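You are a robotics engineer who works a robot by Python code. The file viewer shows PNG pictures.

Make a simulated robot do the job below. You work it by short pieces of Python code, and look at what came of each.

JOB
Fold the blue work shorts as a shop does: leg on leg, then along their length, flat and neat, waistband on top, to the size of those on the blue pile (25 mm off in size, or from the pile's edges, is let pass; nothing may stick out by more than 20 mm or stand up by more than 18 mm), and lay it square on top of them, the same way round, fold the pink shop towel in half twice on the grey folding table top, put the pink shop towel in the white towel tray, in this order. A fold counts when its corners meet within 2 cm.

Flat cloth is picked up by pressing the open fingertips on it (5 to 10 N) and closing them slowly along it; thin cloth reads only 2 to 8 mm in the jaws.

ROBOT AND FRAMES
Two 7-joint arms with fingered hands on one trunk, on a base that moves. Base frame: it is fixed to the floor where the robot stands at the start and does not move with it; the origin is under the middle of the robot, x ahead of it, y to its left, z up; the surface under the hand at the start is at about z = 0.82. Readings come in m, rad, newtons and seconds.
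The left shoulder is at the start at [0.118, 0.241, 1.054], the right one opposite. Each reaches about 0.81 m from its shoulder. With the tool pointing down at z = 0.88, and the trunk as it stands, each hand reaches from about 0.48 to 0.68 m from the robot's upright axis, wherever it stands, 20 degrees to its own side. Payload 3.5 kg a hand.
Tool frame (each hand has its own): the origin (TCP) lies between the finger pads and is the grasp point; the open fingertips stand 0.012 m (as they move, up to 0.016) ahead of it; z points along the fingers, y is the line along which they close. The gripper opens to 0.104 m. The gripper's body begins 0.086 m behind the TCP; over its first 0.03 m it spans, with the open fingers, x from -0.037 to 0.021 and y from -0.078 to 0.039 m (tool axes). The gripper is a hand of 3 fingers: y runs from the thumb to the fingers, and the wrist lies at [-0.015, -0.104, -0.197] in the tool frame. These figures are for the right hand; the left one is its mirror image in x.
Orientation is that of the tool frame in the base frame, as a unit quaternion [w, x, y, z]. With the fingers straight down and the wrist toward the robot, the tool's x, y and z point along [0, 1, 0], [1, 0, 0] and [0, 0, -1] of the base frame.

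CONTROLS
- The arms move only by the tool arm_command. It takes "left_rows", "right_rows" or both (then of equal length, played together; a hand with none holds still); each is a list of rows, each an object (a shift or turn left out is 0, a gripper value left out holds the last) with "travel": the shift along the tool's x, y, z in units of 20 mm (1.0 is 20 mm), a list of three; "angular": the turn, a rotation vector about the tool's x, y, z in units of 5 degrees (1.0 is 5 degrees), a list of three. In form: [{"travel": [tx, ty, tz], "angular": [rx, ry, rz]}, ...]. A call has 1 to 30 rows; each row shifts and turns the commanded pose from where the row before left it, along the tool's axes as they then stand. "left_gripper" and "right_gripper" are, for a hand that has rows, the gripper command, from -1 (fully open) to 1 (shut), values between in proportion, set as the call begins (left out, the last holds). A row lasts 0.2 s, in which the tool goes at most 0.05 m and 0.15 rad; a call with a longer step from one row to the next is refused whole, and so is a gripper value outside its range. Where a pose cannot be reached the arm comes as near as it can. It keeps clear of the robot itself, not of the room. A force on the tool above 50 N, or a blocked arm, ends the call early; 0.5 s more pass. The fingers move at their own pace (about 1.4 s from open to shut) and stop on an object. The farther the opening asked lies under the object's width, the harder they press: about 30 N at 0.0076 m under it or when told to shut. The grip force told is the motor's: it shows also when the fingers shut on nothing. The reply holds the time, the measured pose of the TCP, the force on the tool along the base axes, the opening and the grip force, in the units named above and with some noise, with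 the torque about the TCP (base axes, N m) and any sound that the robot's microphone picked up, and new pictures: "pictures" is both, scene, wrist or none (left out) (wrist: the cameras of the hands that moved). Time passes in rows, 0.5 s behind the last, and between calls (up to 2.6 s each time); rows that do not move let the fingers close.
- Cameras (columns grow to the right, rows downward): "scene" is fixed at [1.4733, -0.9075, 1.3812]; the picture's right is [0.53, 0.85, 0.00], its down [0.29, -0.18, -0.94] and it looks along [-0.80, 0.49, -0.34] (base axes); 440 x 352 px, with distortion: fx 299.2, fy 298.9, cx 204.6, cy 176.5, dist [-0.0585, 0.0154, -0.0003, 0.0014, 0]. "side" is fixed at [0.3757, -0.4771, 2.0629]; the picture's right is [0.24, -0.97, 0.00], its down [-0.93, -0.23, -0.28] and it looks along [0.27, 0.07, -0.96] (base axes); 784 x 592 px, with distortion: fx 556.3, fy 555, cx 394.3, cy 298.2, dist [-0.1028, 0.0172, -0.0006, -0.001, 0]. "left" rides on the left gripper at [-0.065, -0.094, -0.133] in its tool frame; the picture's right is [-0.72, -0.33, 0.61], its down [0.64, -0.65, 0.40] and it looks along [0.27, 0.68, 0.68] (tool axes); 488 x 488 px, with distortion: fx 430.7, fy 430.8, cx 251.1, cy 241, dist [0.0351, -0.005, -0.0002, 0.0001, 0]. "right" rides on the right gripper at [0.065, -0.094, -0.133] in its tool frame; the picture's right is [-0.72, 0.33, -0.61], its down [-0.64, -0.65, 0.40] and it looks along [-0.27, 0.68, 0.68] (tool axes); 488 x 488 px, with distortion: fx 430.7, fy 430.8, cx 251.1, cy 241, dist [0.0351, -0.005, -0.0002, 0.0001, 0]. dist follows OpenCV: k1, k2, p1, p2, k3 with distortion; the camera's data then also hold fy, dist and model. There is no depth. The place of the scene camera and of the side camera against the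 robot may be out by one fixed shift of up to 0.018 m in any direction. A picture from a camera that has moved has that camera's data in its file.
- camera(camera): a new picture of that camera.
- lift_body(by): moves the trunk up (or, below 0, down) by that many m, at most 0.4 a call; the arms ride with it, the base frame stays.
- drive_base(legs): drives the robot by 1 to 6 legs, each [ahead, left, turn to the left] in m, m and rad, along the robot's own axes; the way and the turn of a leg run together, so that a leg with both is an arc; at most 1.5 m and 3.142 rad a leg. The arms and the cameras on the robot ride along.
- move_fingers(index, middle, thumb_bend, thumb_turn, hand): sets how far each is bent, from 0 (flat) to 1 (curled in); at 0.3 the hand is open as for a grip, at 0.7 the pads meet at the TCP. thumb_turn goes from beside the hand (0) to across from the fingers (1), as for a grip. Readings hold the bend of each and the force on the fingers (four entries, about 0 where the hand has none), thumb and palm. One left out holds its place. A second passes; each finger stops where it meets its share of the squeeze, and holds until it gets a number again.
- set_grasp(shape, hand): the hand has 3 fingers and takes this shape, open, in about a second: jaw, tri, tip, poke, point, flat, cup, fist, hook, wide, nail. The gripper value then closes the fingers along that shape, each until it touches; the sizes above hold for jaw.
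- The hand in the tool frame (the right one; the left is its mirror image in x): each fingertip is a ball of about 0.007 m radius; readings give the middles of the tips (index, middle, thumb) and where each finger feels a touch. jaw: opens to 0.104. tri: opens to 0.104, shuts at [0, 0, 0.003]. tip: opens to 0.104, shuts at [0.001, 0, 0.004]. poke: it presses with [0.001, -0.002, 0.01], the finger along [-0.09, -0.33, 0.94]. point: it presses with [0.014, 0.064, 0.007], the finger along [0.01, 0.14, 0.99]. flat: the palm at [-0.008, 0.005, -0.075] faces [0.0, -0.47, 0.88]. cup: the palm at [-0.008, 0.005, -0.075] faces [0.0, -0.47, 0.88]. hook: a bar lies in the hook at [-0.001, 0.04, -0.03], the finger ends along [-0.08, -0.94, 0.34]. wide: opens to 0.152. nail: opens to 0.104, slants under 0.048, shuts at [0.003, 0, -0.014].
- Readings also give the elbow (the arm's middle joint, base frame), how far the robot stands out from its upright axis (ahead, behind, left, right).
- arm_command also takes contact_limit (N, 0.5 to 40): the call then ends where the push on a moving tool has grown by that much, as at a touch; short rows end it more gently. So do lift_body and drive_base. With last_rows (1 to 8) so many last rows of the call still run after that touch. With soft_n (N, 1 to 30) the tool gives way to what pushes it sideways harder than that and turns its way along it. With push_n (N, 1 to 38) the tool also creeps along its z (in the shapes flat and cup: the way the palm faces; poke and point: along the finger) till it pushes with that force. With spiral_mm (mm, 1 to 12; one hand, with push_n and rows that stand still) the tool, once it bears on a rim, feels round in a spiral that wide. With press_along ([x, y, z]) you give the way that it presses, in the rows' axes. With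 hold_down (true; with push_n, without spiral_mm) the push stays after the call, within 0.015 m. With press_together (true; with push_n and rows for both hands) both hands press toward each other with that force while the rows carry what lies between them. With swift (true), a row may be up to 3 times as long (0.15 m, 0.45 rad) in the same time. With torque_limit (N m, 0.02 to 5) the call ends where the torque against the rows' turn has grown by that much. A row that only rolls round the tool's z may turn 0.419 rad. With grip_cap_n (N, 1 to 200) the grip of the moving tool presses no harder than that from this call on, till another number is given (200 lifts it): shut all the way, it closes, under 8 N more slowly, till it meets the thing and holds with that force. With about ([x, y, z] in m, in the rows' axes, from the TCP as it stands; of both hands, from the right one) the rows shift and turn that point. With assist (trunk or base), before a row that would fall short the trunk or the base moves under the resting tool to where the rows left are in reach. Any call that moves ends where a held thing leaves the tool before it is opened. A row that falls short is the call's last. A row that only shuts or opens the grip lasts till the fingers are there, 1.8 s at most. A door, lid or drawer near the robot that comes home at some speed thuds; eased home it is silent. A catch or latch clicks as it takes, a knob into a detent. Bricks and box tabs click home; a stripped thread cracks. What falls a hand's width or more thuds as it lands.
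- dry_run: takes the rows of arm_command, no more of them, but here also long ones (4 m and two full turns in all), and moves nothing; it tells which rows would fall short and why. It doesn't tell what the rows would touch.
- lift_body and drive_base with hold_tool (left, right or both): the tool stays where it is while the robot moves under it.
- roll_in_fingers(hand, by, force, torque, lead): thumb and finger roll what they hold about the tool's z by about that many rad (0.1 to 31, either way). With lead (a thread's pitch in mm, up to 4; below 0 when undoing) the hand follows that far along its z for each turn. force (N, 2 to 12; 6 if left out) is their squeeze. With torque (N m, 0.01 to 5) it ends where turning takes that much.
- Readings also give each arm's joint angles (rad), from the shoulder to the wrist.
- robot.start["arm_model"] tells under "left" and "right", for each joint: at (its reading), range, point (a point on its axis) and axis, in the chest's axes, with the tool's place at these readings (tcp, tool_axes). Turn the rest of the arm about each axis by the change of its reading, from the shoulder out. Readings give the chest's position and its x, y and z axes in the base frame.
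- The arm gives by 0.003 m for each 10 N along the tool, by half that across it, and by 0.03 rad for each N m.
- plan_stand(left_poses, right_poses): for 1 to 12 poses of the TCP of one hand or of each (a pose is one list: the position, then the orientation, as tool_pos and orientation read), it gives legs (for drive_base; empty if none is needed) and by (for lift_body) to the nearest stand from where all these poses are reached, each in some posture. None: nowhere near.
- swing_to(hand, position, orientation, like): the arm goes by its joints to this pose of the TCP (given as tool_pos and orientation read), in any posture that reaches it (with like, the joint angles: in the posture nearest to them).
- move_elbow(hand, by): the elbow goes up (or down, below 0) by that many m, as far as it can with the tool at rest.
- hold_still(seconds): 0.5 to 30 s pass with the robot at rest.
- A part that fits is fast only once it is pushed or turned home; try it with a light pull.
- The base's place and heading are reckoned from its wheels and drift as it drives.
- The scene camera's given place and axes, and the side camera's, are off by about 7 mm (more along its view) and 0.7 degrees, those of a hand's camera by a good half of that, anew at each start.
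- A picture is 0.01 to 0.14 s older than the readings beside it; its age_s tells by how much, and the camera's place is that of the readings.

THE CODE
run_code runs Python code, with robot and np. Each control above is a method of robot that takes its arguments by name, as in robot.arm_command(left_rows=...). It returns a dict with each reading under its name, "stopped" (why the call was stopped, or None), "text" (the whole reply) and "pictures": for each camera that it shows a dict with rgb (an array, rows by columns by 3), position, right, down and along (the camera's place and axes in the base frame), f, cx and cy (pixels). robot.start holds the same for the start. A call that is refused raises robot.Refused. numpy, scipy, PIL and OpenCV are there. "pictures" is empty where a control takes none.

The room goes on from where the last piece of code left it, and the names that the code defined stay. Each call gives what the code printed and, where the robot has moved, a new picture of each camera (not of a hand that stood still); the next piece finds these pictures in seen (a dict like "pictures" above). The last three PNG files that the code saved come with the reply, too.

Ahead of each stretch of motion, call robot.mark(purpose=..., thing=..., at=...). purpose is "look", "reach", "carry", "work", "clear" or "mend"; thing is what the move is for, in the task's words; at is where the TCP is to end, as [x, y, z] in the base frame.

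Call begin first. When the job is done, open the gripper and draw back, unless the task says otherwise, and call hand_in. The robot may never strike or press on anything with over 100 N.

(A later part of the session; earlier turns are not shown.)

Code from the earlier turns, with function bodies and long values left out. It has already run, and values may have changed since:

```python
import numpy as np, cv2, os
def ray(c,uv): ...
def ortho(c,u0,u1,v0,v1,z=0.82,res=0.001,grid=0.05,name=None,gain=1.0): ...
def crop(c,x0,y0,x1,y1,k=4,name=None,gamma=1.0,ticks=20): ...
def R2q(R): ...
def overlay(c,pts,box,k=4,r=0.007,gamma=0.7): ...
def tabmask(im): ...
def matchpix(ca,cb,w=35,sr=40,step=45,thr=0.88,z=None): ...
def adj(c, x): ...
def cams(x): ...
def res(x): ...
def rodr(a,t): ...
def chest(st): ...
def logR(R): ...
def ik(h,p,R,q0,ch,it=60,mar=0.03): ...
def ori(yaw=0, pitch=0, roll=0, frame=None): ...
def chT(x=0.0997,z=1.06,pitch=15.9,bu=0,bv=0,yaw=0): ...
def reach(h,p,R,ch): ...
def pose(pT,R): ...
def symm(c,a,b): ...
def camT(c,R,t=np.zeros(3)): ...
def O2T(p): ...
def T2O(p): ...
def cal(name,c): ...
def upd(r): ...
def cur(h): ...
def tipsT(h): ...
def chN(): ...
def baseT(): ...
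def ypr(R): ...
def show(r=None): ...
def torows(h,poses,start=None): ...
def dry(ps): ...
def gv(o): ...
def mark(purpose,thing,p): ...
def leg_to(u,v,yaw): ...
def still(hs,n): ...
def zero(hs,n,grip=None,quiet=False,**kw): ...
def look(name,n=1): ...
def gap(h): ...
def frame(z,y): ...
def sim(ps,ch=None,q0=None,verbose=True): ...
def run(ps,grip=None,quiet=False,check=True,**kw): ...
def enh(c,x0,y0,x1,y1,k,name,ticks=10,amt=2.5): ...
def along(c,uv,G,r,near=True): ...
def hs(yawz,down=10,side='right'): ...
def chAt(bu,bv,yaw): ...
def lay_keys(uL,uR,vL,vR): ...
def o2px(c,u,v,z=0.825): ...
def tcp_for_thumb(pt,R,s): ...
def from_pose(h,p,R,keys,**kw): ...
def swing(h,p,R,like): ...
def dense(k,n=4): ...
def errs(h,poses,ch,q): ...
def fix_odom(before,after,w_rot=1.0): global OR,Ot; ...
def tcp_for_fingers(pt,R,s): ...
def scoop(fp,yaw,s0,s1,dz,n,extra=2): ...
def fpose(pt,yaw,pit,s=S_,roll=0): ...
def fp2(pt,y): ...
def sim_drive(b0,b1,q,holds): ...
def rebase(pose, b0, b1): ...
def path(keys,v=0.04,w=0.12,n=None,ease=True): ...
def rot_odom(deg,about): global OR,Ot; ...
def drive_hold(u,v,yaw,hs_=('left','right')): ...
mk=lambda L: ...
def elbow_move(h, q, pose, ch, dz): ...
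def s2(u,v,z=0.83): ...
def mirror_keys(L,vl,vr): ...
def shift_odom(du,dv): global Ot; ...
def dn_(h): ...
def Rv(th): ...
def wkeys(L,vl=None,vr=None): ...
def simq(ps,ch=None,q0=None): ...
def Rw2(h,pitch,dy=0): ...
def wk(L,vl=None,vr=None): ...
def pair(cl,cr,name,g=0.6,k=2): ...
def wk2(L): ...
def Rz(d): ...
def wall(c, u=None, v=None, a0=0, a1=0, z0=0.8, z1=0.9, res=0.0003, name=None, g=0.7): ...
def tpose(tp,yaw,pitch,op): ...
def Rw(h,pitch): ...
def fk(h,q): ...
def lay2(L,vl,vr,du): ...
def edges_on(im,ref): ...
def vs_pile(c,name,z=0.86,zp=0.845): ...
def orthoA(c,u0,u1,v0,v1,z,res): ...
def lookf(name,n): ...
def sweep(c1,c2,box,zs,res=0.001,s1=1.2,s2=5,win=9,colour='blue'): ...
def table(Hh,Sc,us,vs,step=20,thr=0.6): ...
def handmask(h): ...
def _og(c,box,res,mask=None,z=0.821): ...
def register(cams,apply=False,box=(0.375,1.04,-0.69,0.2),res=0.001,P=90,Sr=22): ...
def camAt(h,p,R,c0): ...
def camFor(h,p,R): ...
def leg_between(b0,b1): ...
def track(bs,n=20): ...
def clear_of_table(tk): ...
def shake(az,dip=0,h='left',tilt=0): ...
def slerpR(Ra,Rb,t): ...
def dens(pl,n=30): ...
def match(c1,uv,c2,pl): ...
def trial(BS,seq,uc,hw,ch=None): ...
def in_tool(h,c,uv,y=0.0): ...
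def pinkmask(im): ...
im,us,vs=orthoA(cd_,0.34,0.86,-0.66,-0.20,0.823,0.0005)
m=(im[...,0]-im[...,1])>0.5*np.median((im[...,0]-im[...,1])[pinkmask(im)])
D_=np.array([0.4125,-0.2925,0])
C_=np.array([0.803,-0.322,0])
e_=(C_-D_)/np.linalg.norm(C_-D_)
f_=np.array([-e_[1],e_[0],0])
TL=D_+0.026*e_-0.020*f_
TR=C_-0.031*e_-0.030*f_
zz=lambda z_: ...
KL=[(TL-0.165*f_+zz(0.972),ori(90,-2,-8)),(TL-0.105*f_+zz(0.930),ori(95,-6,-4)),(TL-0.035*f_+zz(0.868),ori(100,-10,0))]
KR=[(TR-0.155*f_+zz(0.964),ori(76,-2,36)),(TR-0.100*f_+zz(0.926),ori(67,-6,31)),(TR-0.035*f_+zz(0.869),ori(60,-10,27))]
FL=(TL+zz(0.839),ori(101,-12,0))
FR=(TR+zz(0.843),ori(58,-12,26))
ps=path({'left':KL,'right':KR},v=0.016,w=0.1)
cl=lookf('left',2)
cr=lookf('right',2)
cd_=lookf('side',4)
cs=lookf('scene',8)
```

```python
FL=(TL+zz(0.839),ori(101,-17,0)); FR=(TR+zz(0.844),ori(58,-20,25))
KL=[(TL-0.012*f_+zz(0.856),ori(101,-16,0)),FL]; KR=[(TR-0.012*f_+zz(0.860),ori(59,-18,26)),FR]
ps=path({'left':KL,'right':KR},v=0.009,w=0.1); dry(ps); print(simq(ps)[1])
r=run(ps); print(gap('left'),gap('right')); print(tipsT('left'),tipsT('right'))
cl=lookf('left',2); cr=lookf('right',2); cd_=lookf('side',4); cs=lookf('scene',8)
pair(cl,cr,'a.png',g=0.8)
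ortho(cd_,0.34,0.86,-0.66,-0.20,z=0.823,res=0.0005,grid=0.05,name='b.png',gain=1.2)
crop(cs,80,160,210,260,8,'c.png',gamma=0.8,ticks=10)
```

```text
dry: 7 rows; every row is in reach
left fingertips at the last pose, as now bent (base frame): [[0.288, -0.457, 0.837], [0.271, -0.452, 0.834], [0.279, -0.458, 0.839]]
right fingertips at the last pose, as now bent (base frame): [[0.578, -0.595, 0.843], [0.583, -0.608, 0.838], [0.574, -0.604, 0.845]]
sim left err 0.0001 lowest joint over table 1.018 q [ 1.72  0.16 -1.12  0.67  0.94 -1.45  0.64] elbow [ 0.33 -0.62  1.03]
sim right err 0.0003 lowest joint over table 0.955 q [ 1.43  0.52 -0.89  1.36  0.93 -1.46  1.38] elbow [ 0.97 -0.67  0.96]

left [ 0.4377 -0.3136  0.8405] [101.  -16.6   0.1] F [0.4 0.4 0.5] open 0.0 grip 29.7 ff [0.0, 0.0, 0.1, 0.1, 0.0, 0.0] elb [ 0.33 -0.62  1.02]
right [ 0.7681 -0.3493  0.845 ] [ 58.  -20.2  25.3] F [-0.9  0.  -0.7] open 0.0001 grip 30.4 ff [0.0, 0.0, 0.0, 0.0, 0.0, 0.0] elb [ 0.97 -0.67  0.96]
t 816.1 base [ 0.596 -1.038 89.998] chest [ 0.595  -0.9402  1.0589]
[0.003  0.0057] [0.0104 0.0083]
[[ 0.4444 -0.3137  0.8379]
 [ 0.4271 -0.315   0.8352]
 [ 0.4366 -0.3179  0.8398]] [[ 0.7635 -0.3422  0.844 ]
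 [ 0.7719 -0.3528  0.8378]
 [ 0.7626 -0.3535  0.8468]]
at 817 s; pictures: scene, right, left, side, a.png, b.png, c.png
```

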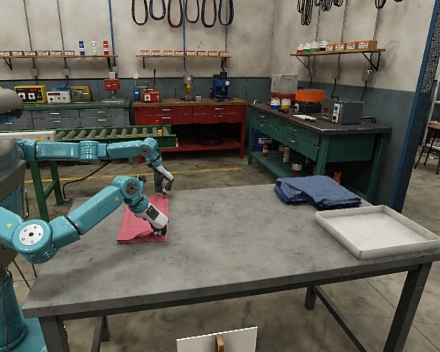

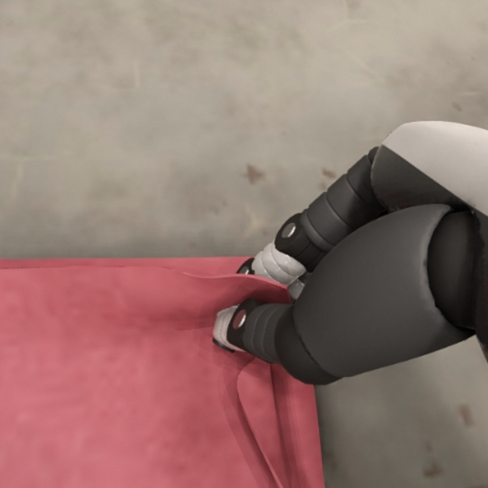

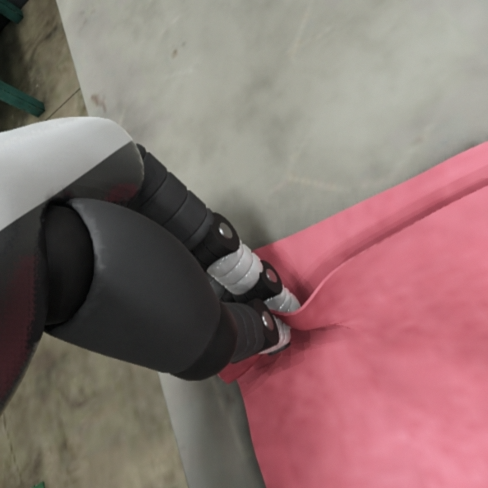

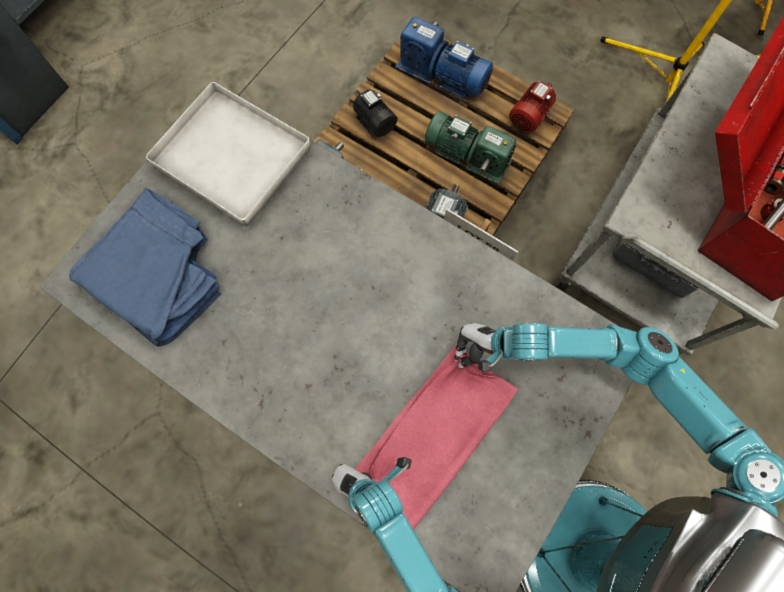

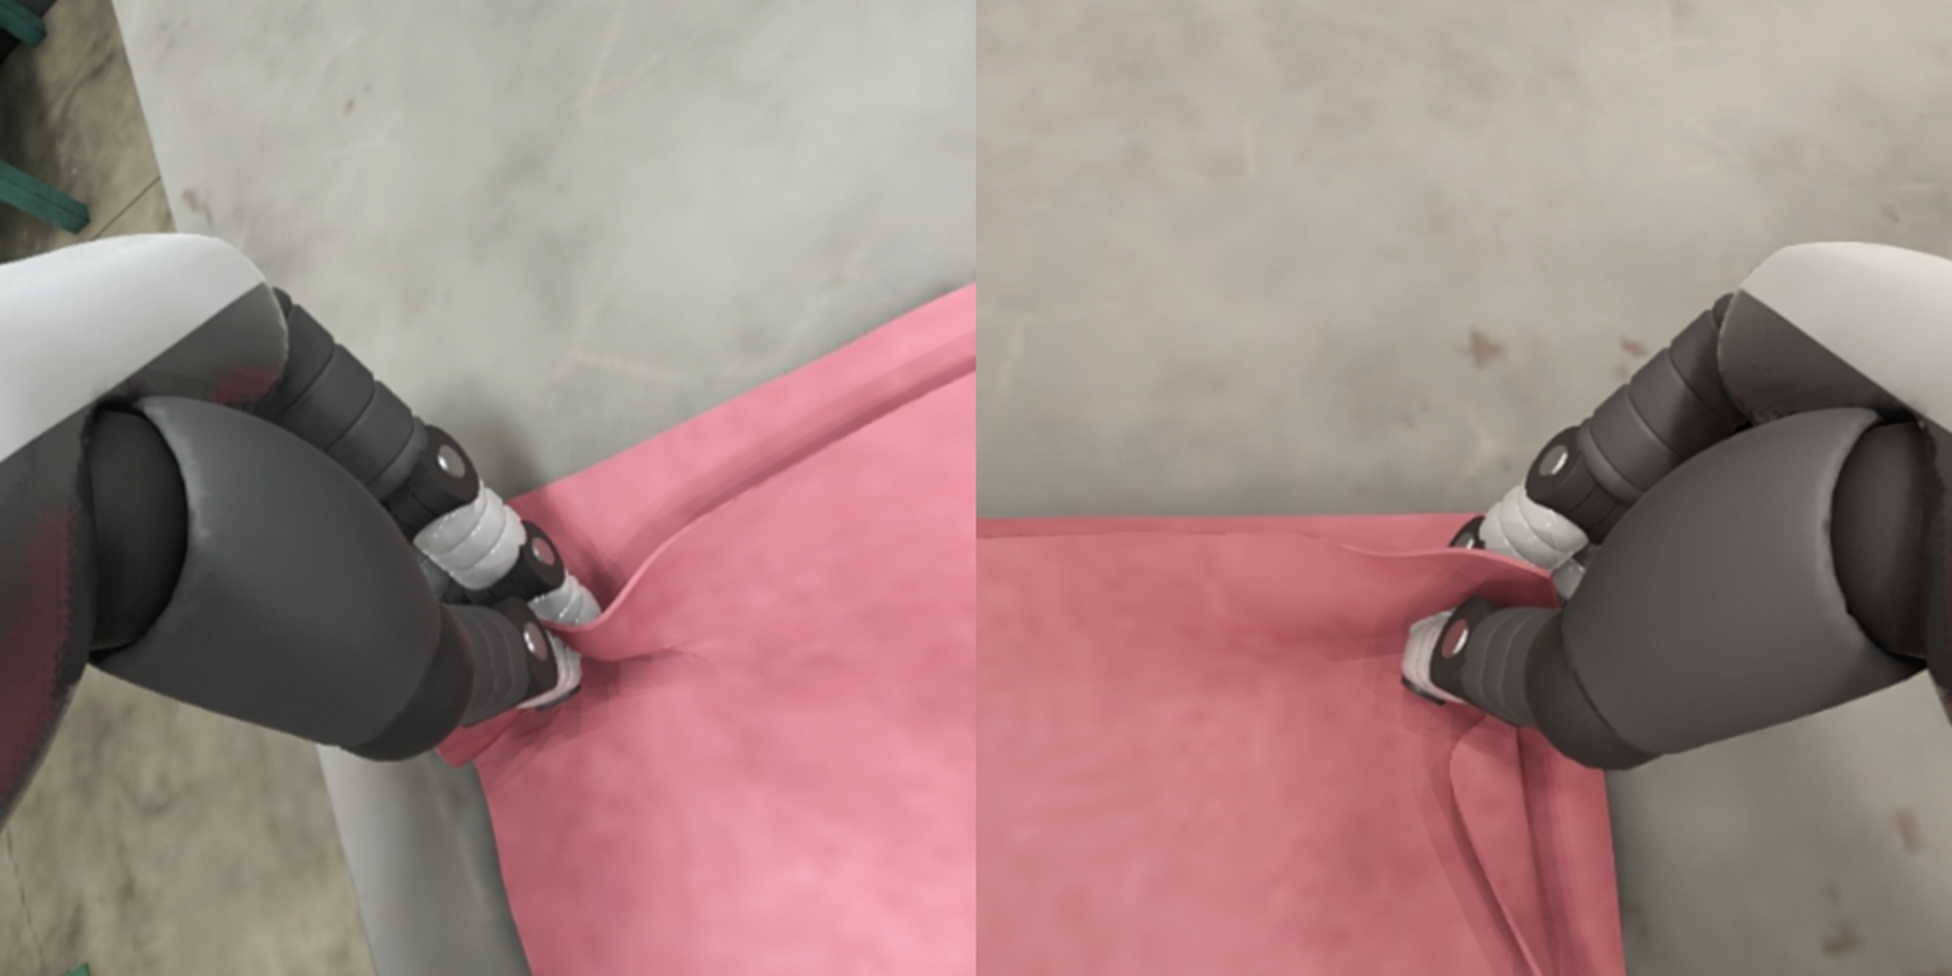

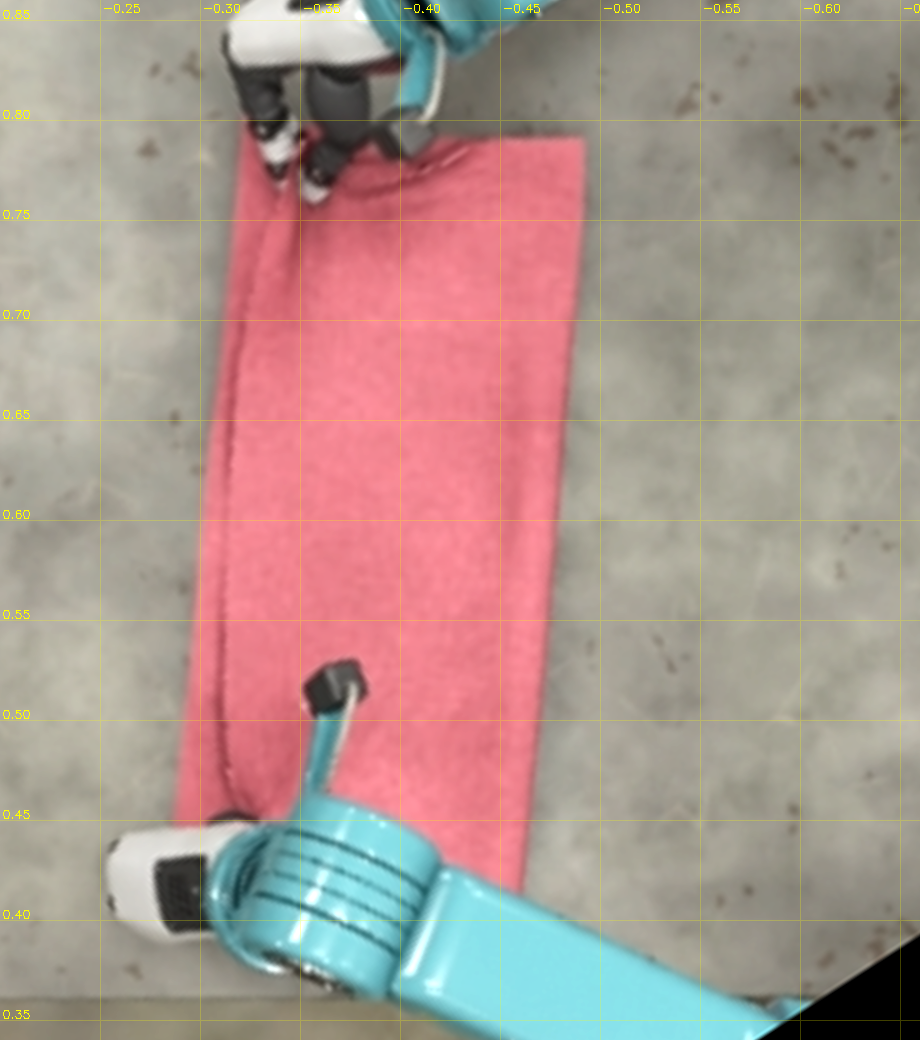

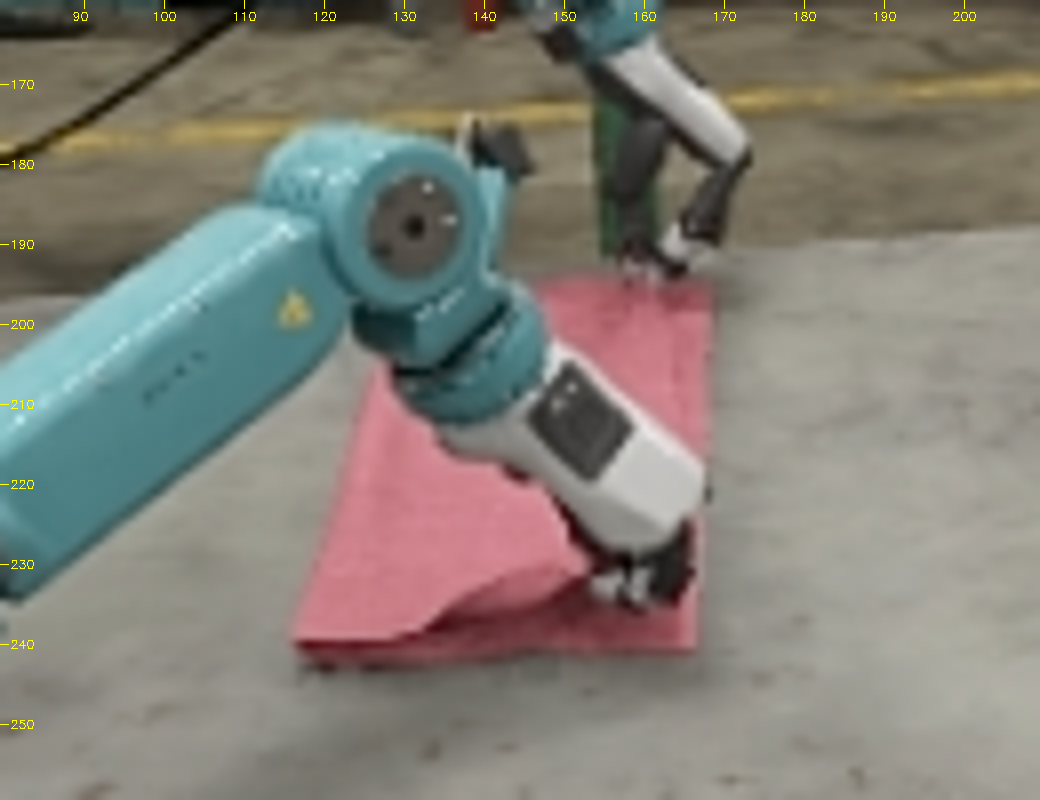

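```python
def edges(c,box=(0.34,0.86,-0.66,-0.20),ul=(0.45,0.5,0.6,0.7,0.75,0.79),vl=(-0.33,-0.37,-0.42,-0.46),z=0.823):
    im,us,vs=orthoA(c,*box,z,0.0005); d=im[...,0]-im[...,1]
    m=(d>0.5*np.median(d[pinkmask(im)]))&(im[...,0]>im[...,2]*1.15)
    for u_ in ul:
        k=np.where(m[np.argmin(abs(us-u_))])[0]
        if len(k): print('u',u_,'v from',vs[k[0]].round(4),'to',vs[k[-1]].round(4),'w',(vs[k[0]]-vs[k[-1]]).round(4))
    for v_ in vl:
        k=np.where(m[:,np.argmin(abs(vs-v_))])[0]
        if len(k): print('v',v_,'u from',us[k[-1]].round(4),'to',us[k[0]].round(4),'l',(us[k[0]]-us[k[-1]]).round(4))
edges(cd_)
D_=np.array([0.4135,-0.2825,0]); C_=np.array([0.803,-0.322,0]); e_=(C_-D_)/np.linalg.norm(C_-D_); f_=np.array([-e_[1],e_[0],0])
TL=D_+0.026*e_-0.009*f_; TR=C_-0.031*e_-0.025*f_; print(TL,TR,np.linalg.norm(TL-TR))
KL=[(TL-0.045*f_+zz(0.885),ori(99,-14,0)),(TL-0.087*f_+zz(0.950),ori(97,-10,-2))]
KR=[(TR-0.038*f_+zz(0.885),ori(61,-16,26)),(TR-0.082*f_+zz(0.939),ori(65,-12,29))]
ps=path({'left':KL,'right':KR},v=0.016,w=0.1)
mark('mend','pink shop towel',KL[-1][0])
r=run(ps); print(gap('left'),gap('right'))
cl=lookf('left',2); cr=lookf('right',2); cd_=lookf('side',4); cs=lookf('scene',8)
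edges(cd_)
pair(cl,cr,'a.png',g=0.8)
ortho(cd_,0.34,0.86,-0.66,-0.20,z=0.823,res=0.0005,grid=0.05,name='b.png',gain=1.2)
crop(cs,80,160,210,260,8,'c.png',gamma=0.8,ticks=10)
```

```text
u 0.45 v from -0.2875 to -0.4645 w 0.177
u 0.5 v from -0.292 to -0.4695 w 0.1775
u 0.6 v from -0.301 to -0.478 w 0.177
u 0.7 v from -0.3125 to -0.487 w 0.1745
u 0.75 v from -0.317 to -0.491 w 0.174
u 0.79 v from -0.321 to -0.49 w 0.169
v -0.33 u from 0.4515 to 0.784 l 0.3325
v -0.37 u from 0.463 to 0.7715 l 0.3085
v -0.42 u from 0.436 to 0.79 l 0.354
v -0.46 u from 0.4165 to 0.791 l 0.3745
[ 0.4385 -0.2941  0.    ] [ 0.7696 -0.3437  0.    ] 0.33488020961233195
left [ 0.4281 -0.382   0.9491] [ 96.9 -10.2  -1.9] F [-0.1  0.3  0. ] open 0.0 grip 29.8 ff [0.1, 0.1, 0.0, 0.0, 0.1, 0.0] elb [ 0.24 -0.64  1.04]
right [ 0.7618 -0.4251  0.9387] [ 64.7 -12.2  28.4] F [-0.1  0.2  0.4] open 0.0001 grip 29.5 ff [0.0, 0.0, 0.0, 0.0, 0.0, 0.0] elb [ 1.01 -0.69  0.98]
t 819.2 base [ 0.596 -1.038 89.998] chest [ 0.5953 -0.9397  1.0597]
[0.003  0.0057] [0.0104 0.0083]
u 0.45 v from -0.287 to -0.464 w 0.177
u 0.5 v from -0.292 to -0.4705 w 0.1785
u 0.6 v from -0.301 to -0.4795 w 0.1785
u 0.7 v from -0.312 to -0.488 w 0.176
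u 0.75 v from -0.3165 to -0.492 w 0.1755
u 0.79 v from -0.3205 to -0.4935 w 0.173
v -0.33 u from 0.4075 to 0.8005 l 0.393
v -0.37 u from 0.4315 to 0.7955 l 0.364
v -0.42 u from 0.4315 to 0.787 l 0.3555
v -0.46 u from 0.437 to 0.7835 l 0.3465
at 820 s; pictures: scene, right, left, side, a.png, b.png, c.png
```

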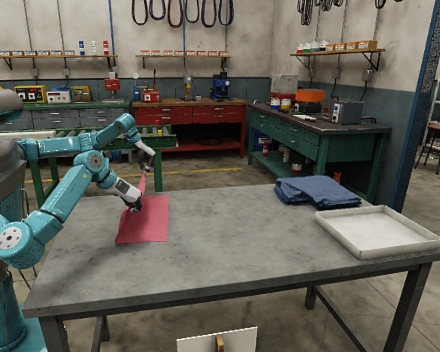

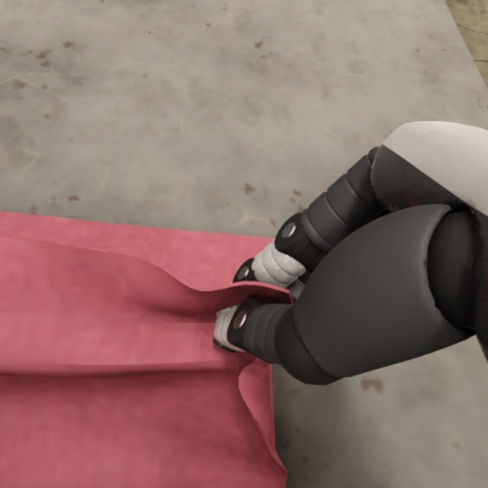

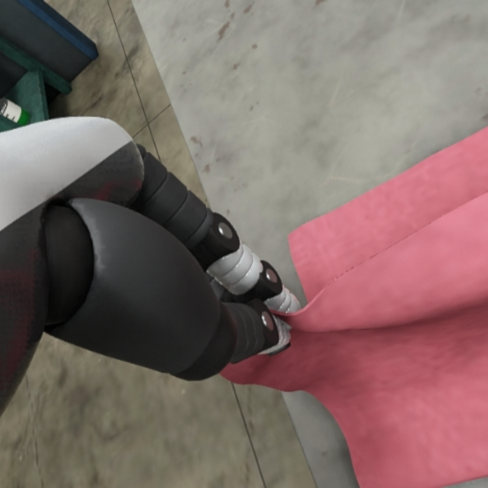

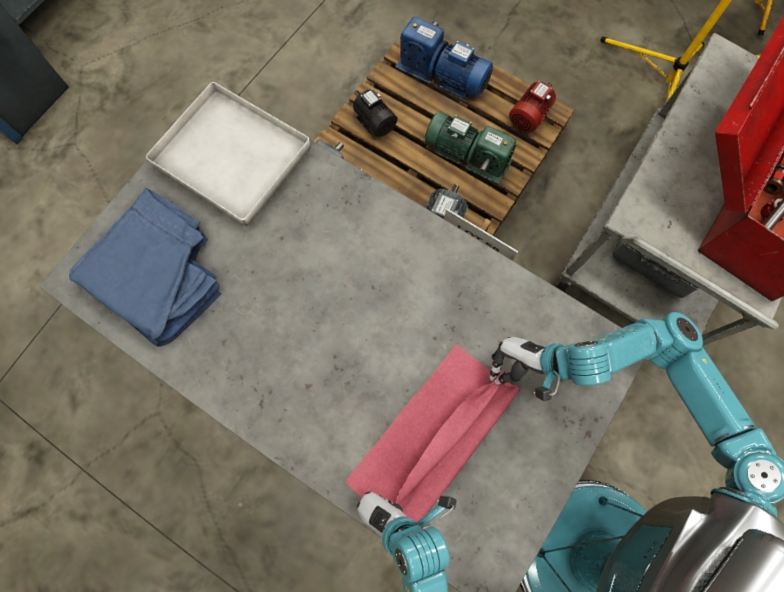

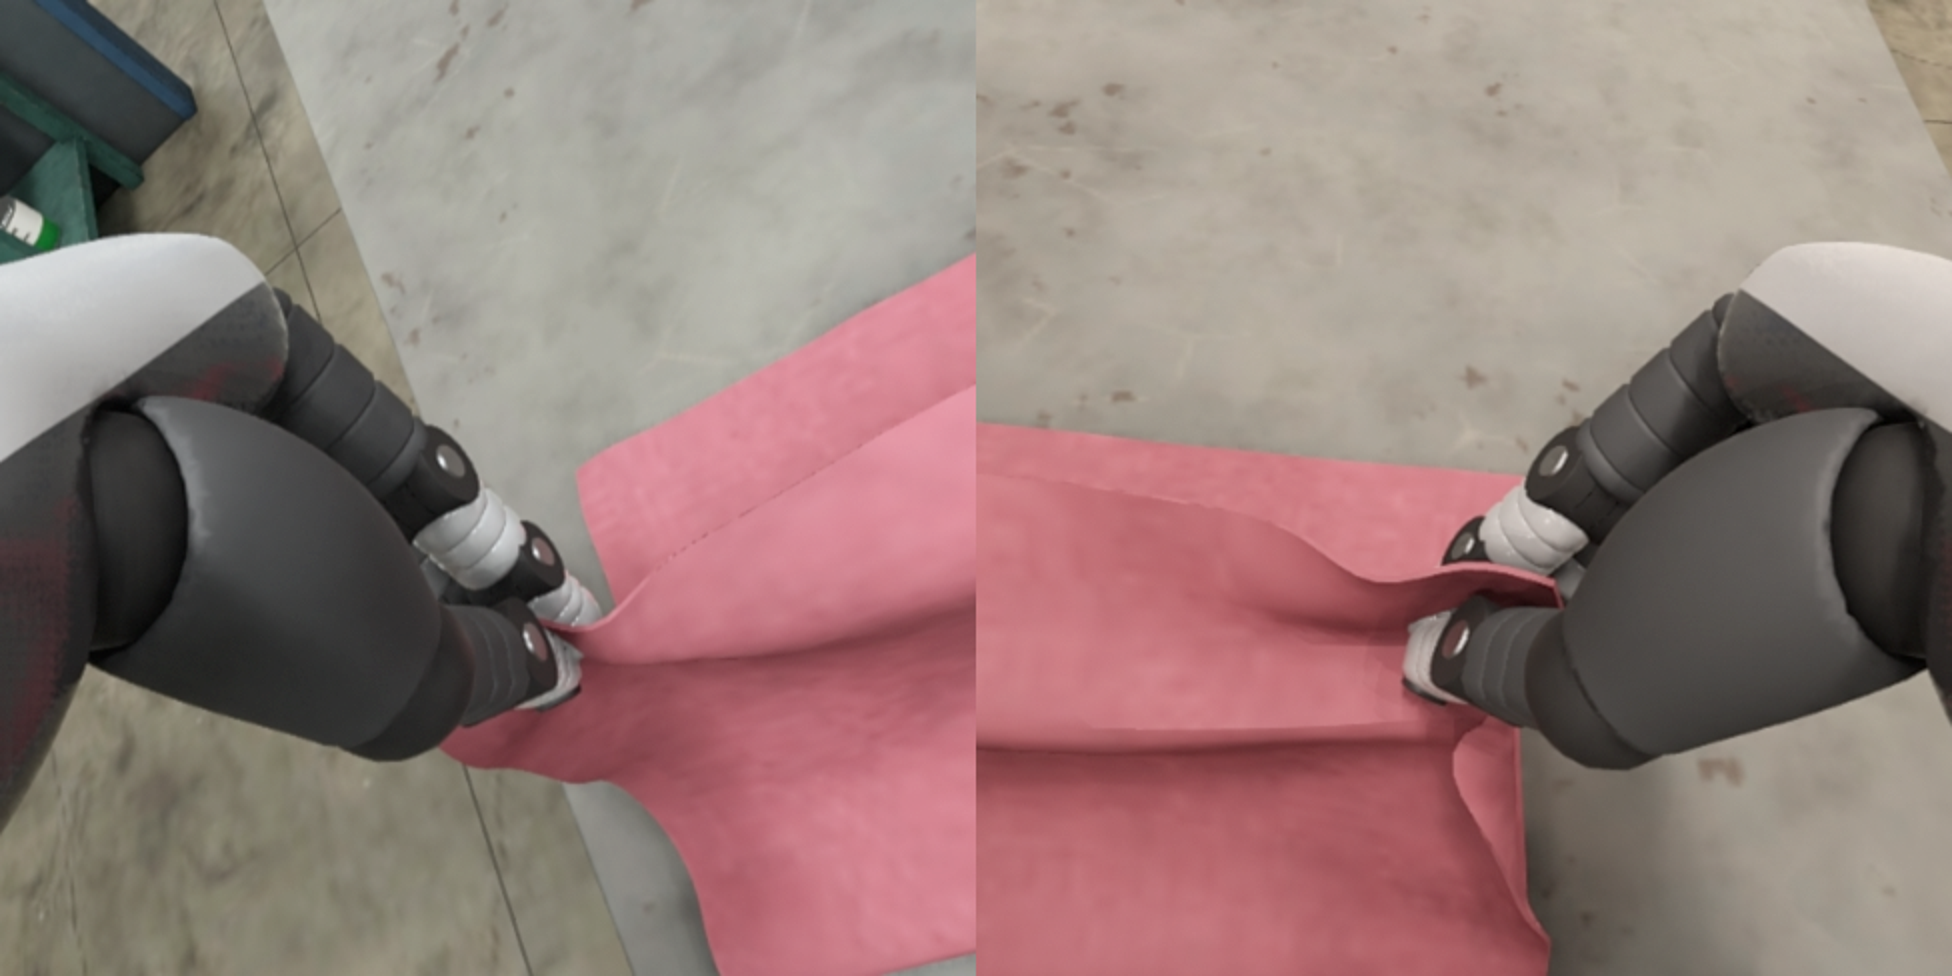

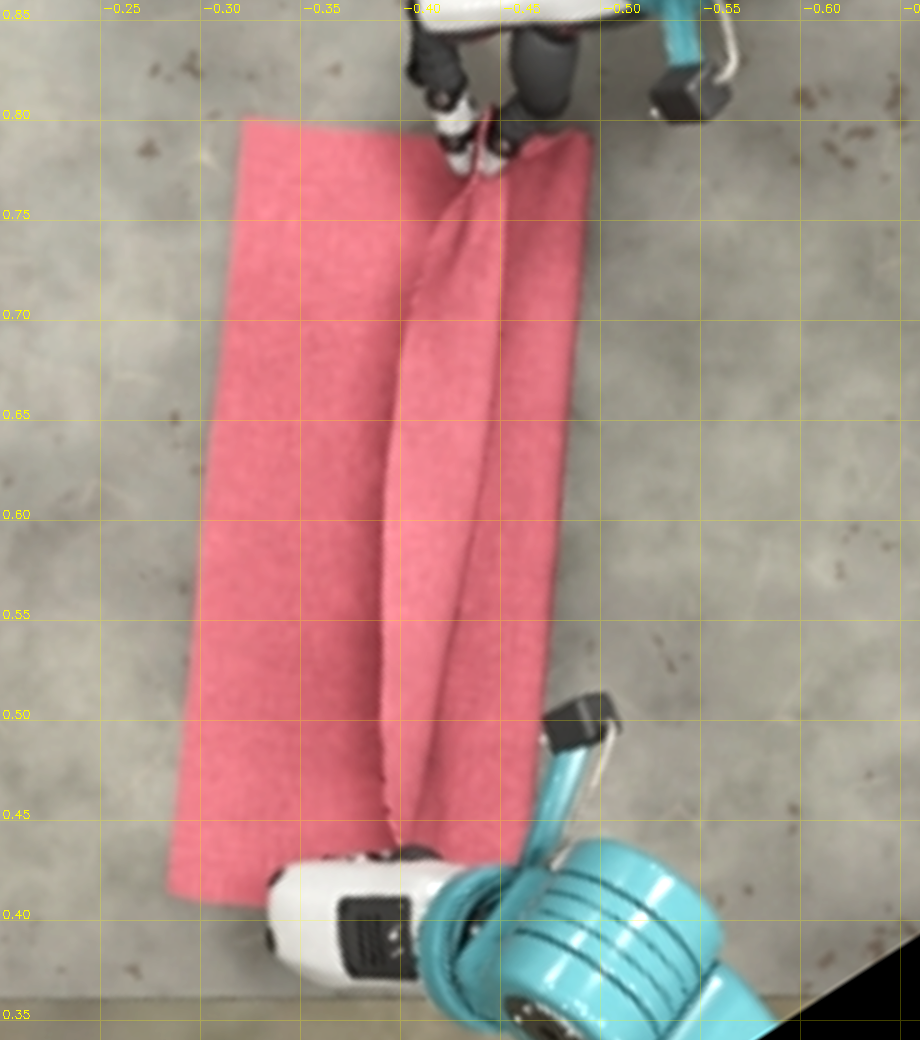

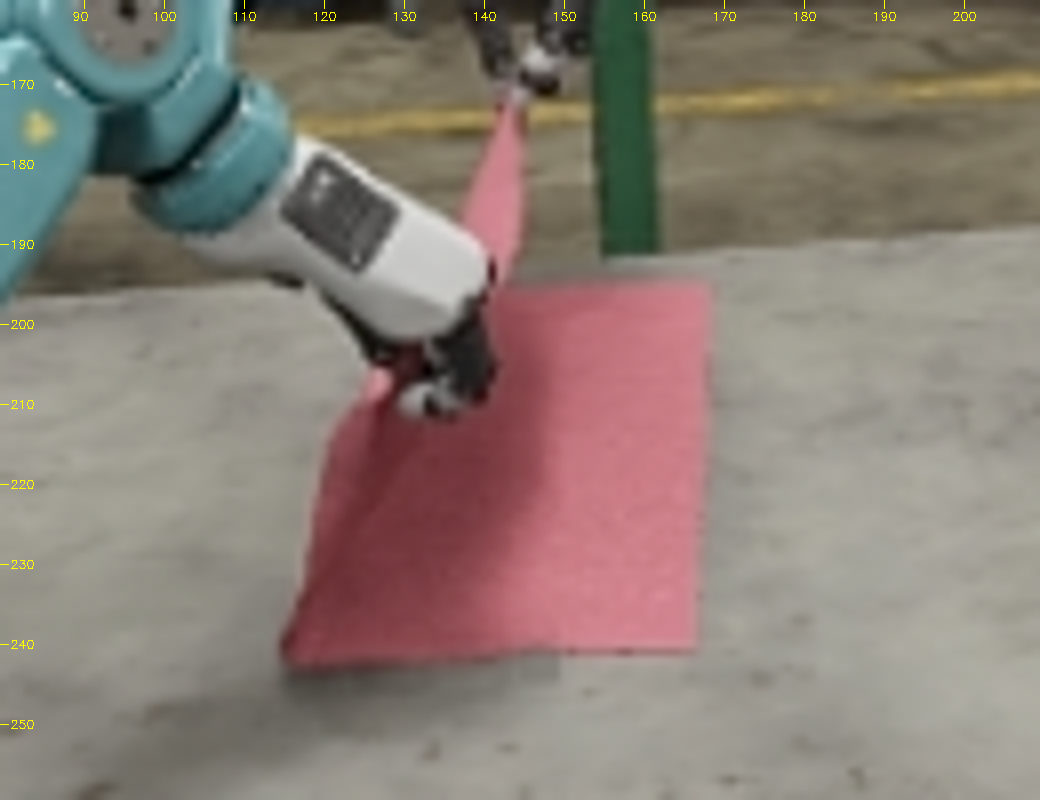

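```python
KL=[(TL-0.084*f_+zz(0.970),ori(97,-10,-2))]
KR=[(TR-0.079*f_+zz(0.953),ori(65,-12,29))]
ps=path({'left':KL,'right':KR},n=4)
r=run(ps); print(gap('left'),gap('right'))
cl=lookf('left',2); cr=lookf('right',2); cd_=lookf('side',4); cs=lookf('scene',8)
edges(cd_)
ortho(cd_,0.34,0.86,-0.66,-0.20,z=0.823,res=0.0005,grid=0.05,name='b.png',gain=1.2)
crop(cs,80,160,210,260,8,'c.png',gamma=0.8,ticks=10)
```

```text
left [ 0.4314 -0.3781  0.9702] [ 97.  -10.2  -1.8] F [-0.1  0.1  0.9] open 0.0 grip 30.1 ff [0.0, 0.0, 0.0, 0.0, 0.1, 0.1] elb [ 0.25 -0.64  1.06]
right [ 0.7603 -0.4233  0.9529] [ 65.5 -11.9  29.1] F [ 0.3 -0.8  0.8] open 0.0001 grip 29.9 ff [0.0, 0.1, 0.2, 0.1, 0.0, 0.1] elb [ 1.01 -0.68  0.99]
t 820.7 base [ 0.596 -1.038 89.998] chest [ 0.5955 -0.9396  1.0597]
[0.003  0.0057] [0.0104 0.0083]
u 0.45 v from -0.287 to -0.461 w 0.174
u 0.5 v from -0.292 to -0.468 w 0.176
u 0.6 v from -0.301 to -0.475 w 0.174
u 0.7 v from -0.312 to -0.4825 w 0.1705
u 0.75 v from -0.3165 to -0.486 w 0.1695
u 0.79 v from -0.3205 to -0.489 w 0.1685
v -0.33 u from 0.419 to 0.8005 l 0.3815
v -0.37 u from 0.433 to 0.7955 l 0.3625
v -0.42 u from 0.4305 to 0.7845 l 0.354
v -0.46 u from 0.446 to 0.791 l 0.345
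at 821 s; pictures: scene, right, left, side, b.png, c.png
```

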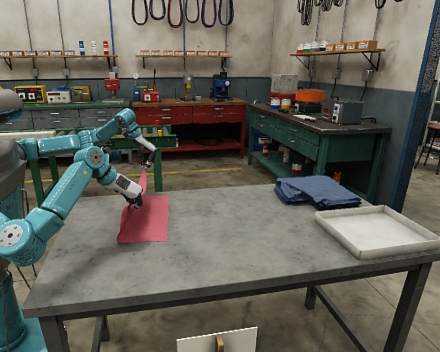

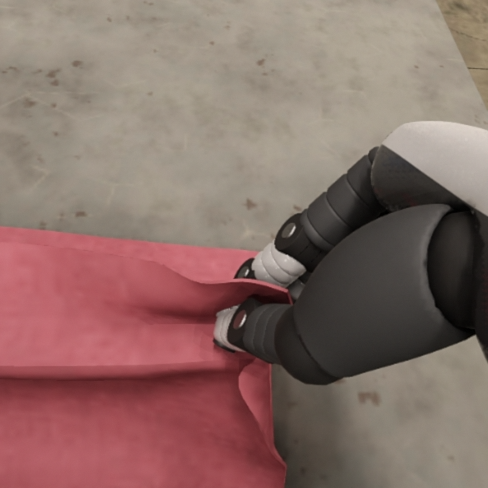

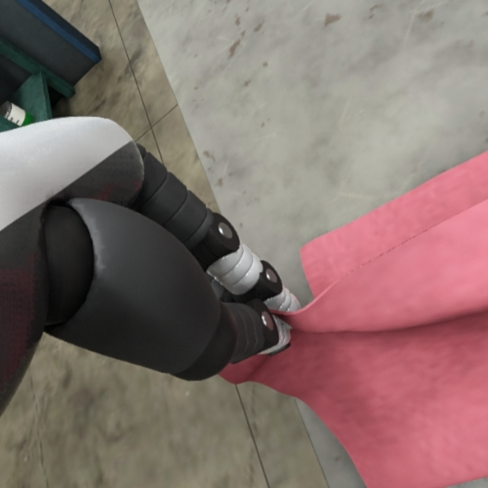

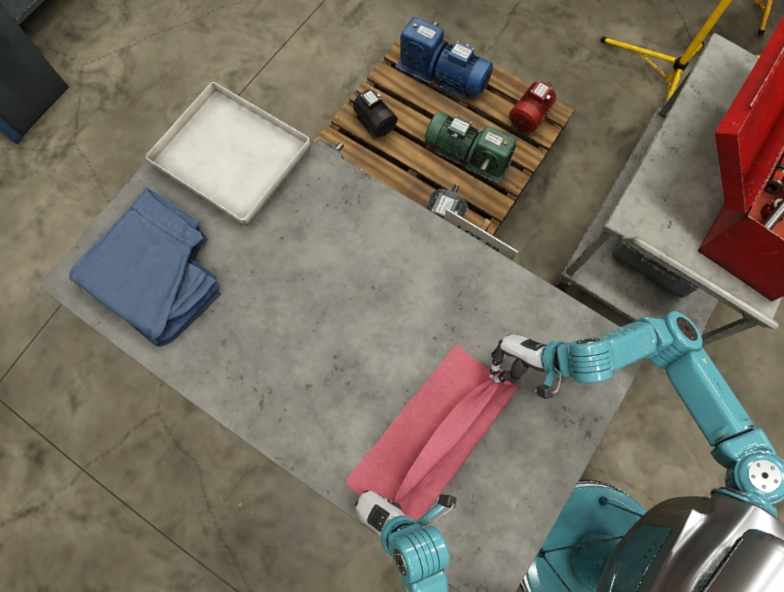

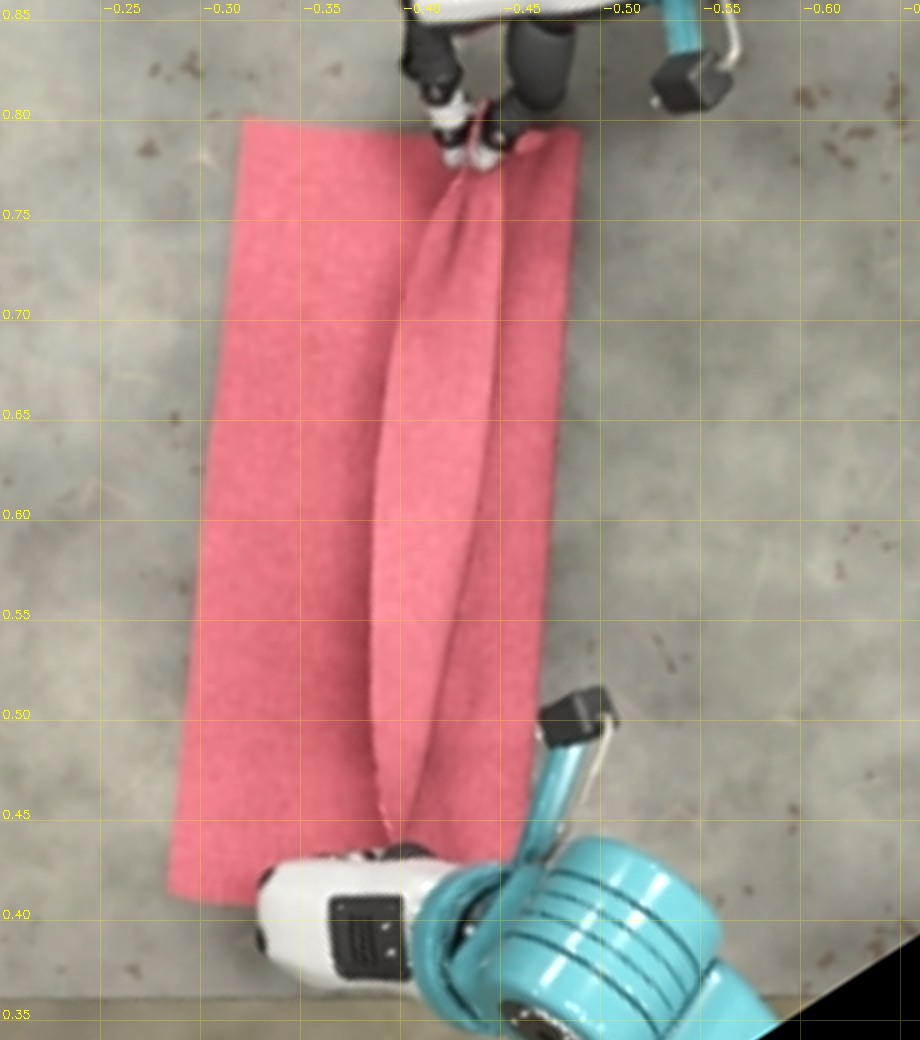

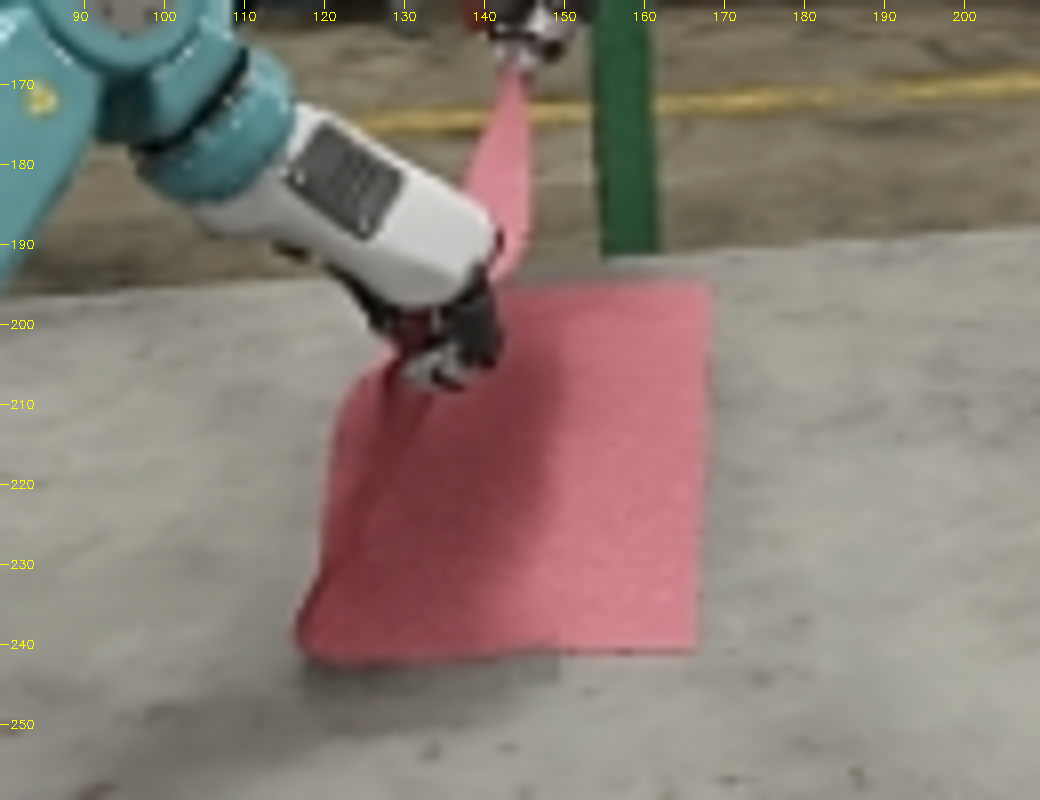

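```python
KL=[(TL-0.052*f_+zz(0.945),ori(99,-12,-1)),(TL-0.029*f_+zz(0.901),ori(100,-14,0))]
KR=[(TR-0.050*f_+zz(0.931),ori(62,-15,27)),(TR-0.026*f_+zz(0.893),ori(60,-17,26))]
ps=path({'left':KL,'right':KR},v=0.013,w=0.1)
mark('work','pink shop towel',TL+zz(0.84))
r=run(ps); print(gap('left'),gap('right'))
cl=lookf('left',2); cr=lookf('right',2); cd_=lookf('side',4); cs=lookf('scene',8)
edges(cd_)
pair(cl,cr,'a.png',g=0.8)
ortho(cd_,0.34,0.86,-0.66,-0.20,z=0.823,res=0.0005,grid=0.05,name='b.png',gain=1.2)
crop(cs,80,160,210,260,8,'c.png',gamma=0.8,ticks=10)
```

```text
left [ 0.4352 -0.3217  0.9023] [ 99.9 -13.7   0. ] F [ 0.4 -0.1 -0.3] open 0.0 grip 30.0 ff [0.0, 0.0, 0.0, 0.1, 0.0, 0.0] elb [ 0.31 -0.62  1.05]
right [ 0.7691 -0.3697  0.8936] [ 59.8 -16.9  26.6] F [-1.2  0.4 -0.1] open 0.0001 grip 30.1 ff [0.0, 0.0, 0.1, 0.1, 0.0, 0.0] elb [ 0.99 -0.67  0.97]
t 823.2 base [ 0.596 -1.038 89.998] chest [ 0.5964 -0.9409  1.0604]
[0.003  0.0057] [0.0104 0.0083]
u 0.45 v from -0.2865 to -0.446 w 0.1595
u 0.5 v from -0.292 to -0.4515 w 0.1595
u 0.6 v from -0.301 to -0.46 w 0.159
u 0.7 v from -0.312 to -0.47 w 0.158
u 0.75 v from -0.3165 to -0.4745 w 0.158
u 0.79 v from -0.3205 to -0.4745 w 0.154
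v -0.33 u from 0.4505 to 0.8005 l 0.35
v -0.37 u from 0.463 to 0.7725 l 0.3095
v -0.42 u from 0.4515 to 0.796 l 0.3445
v -0.46 u from 0.594 to 0.793 l 0.199
at 824 s; pictures: scene, right, left, side, a.png, b.png, c.png
```

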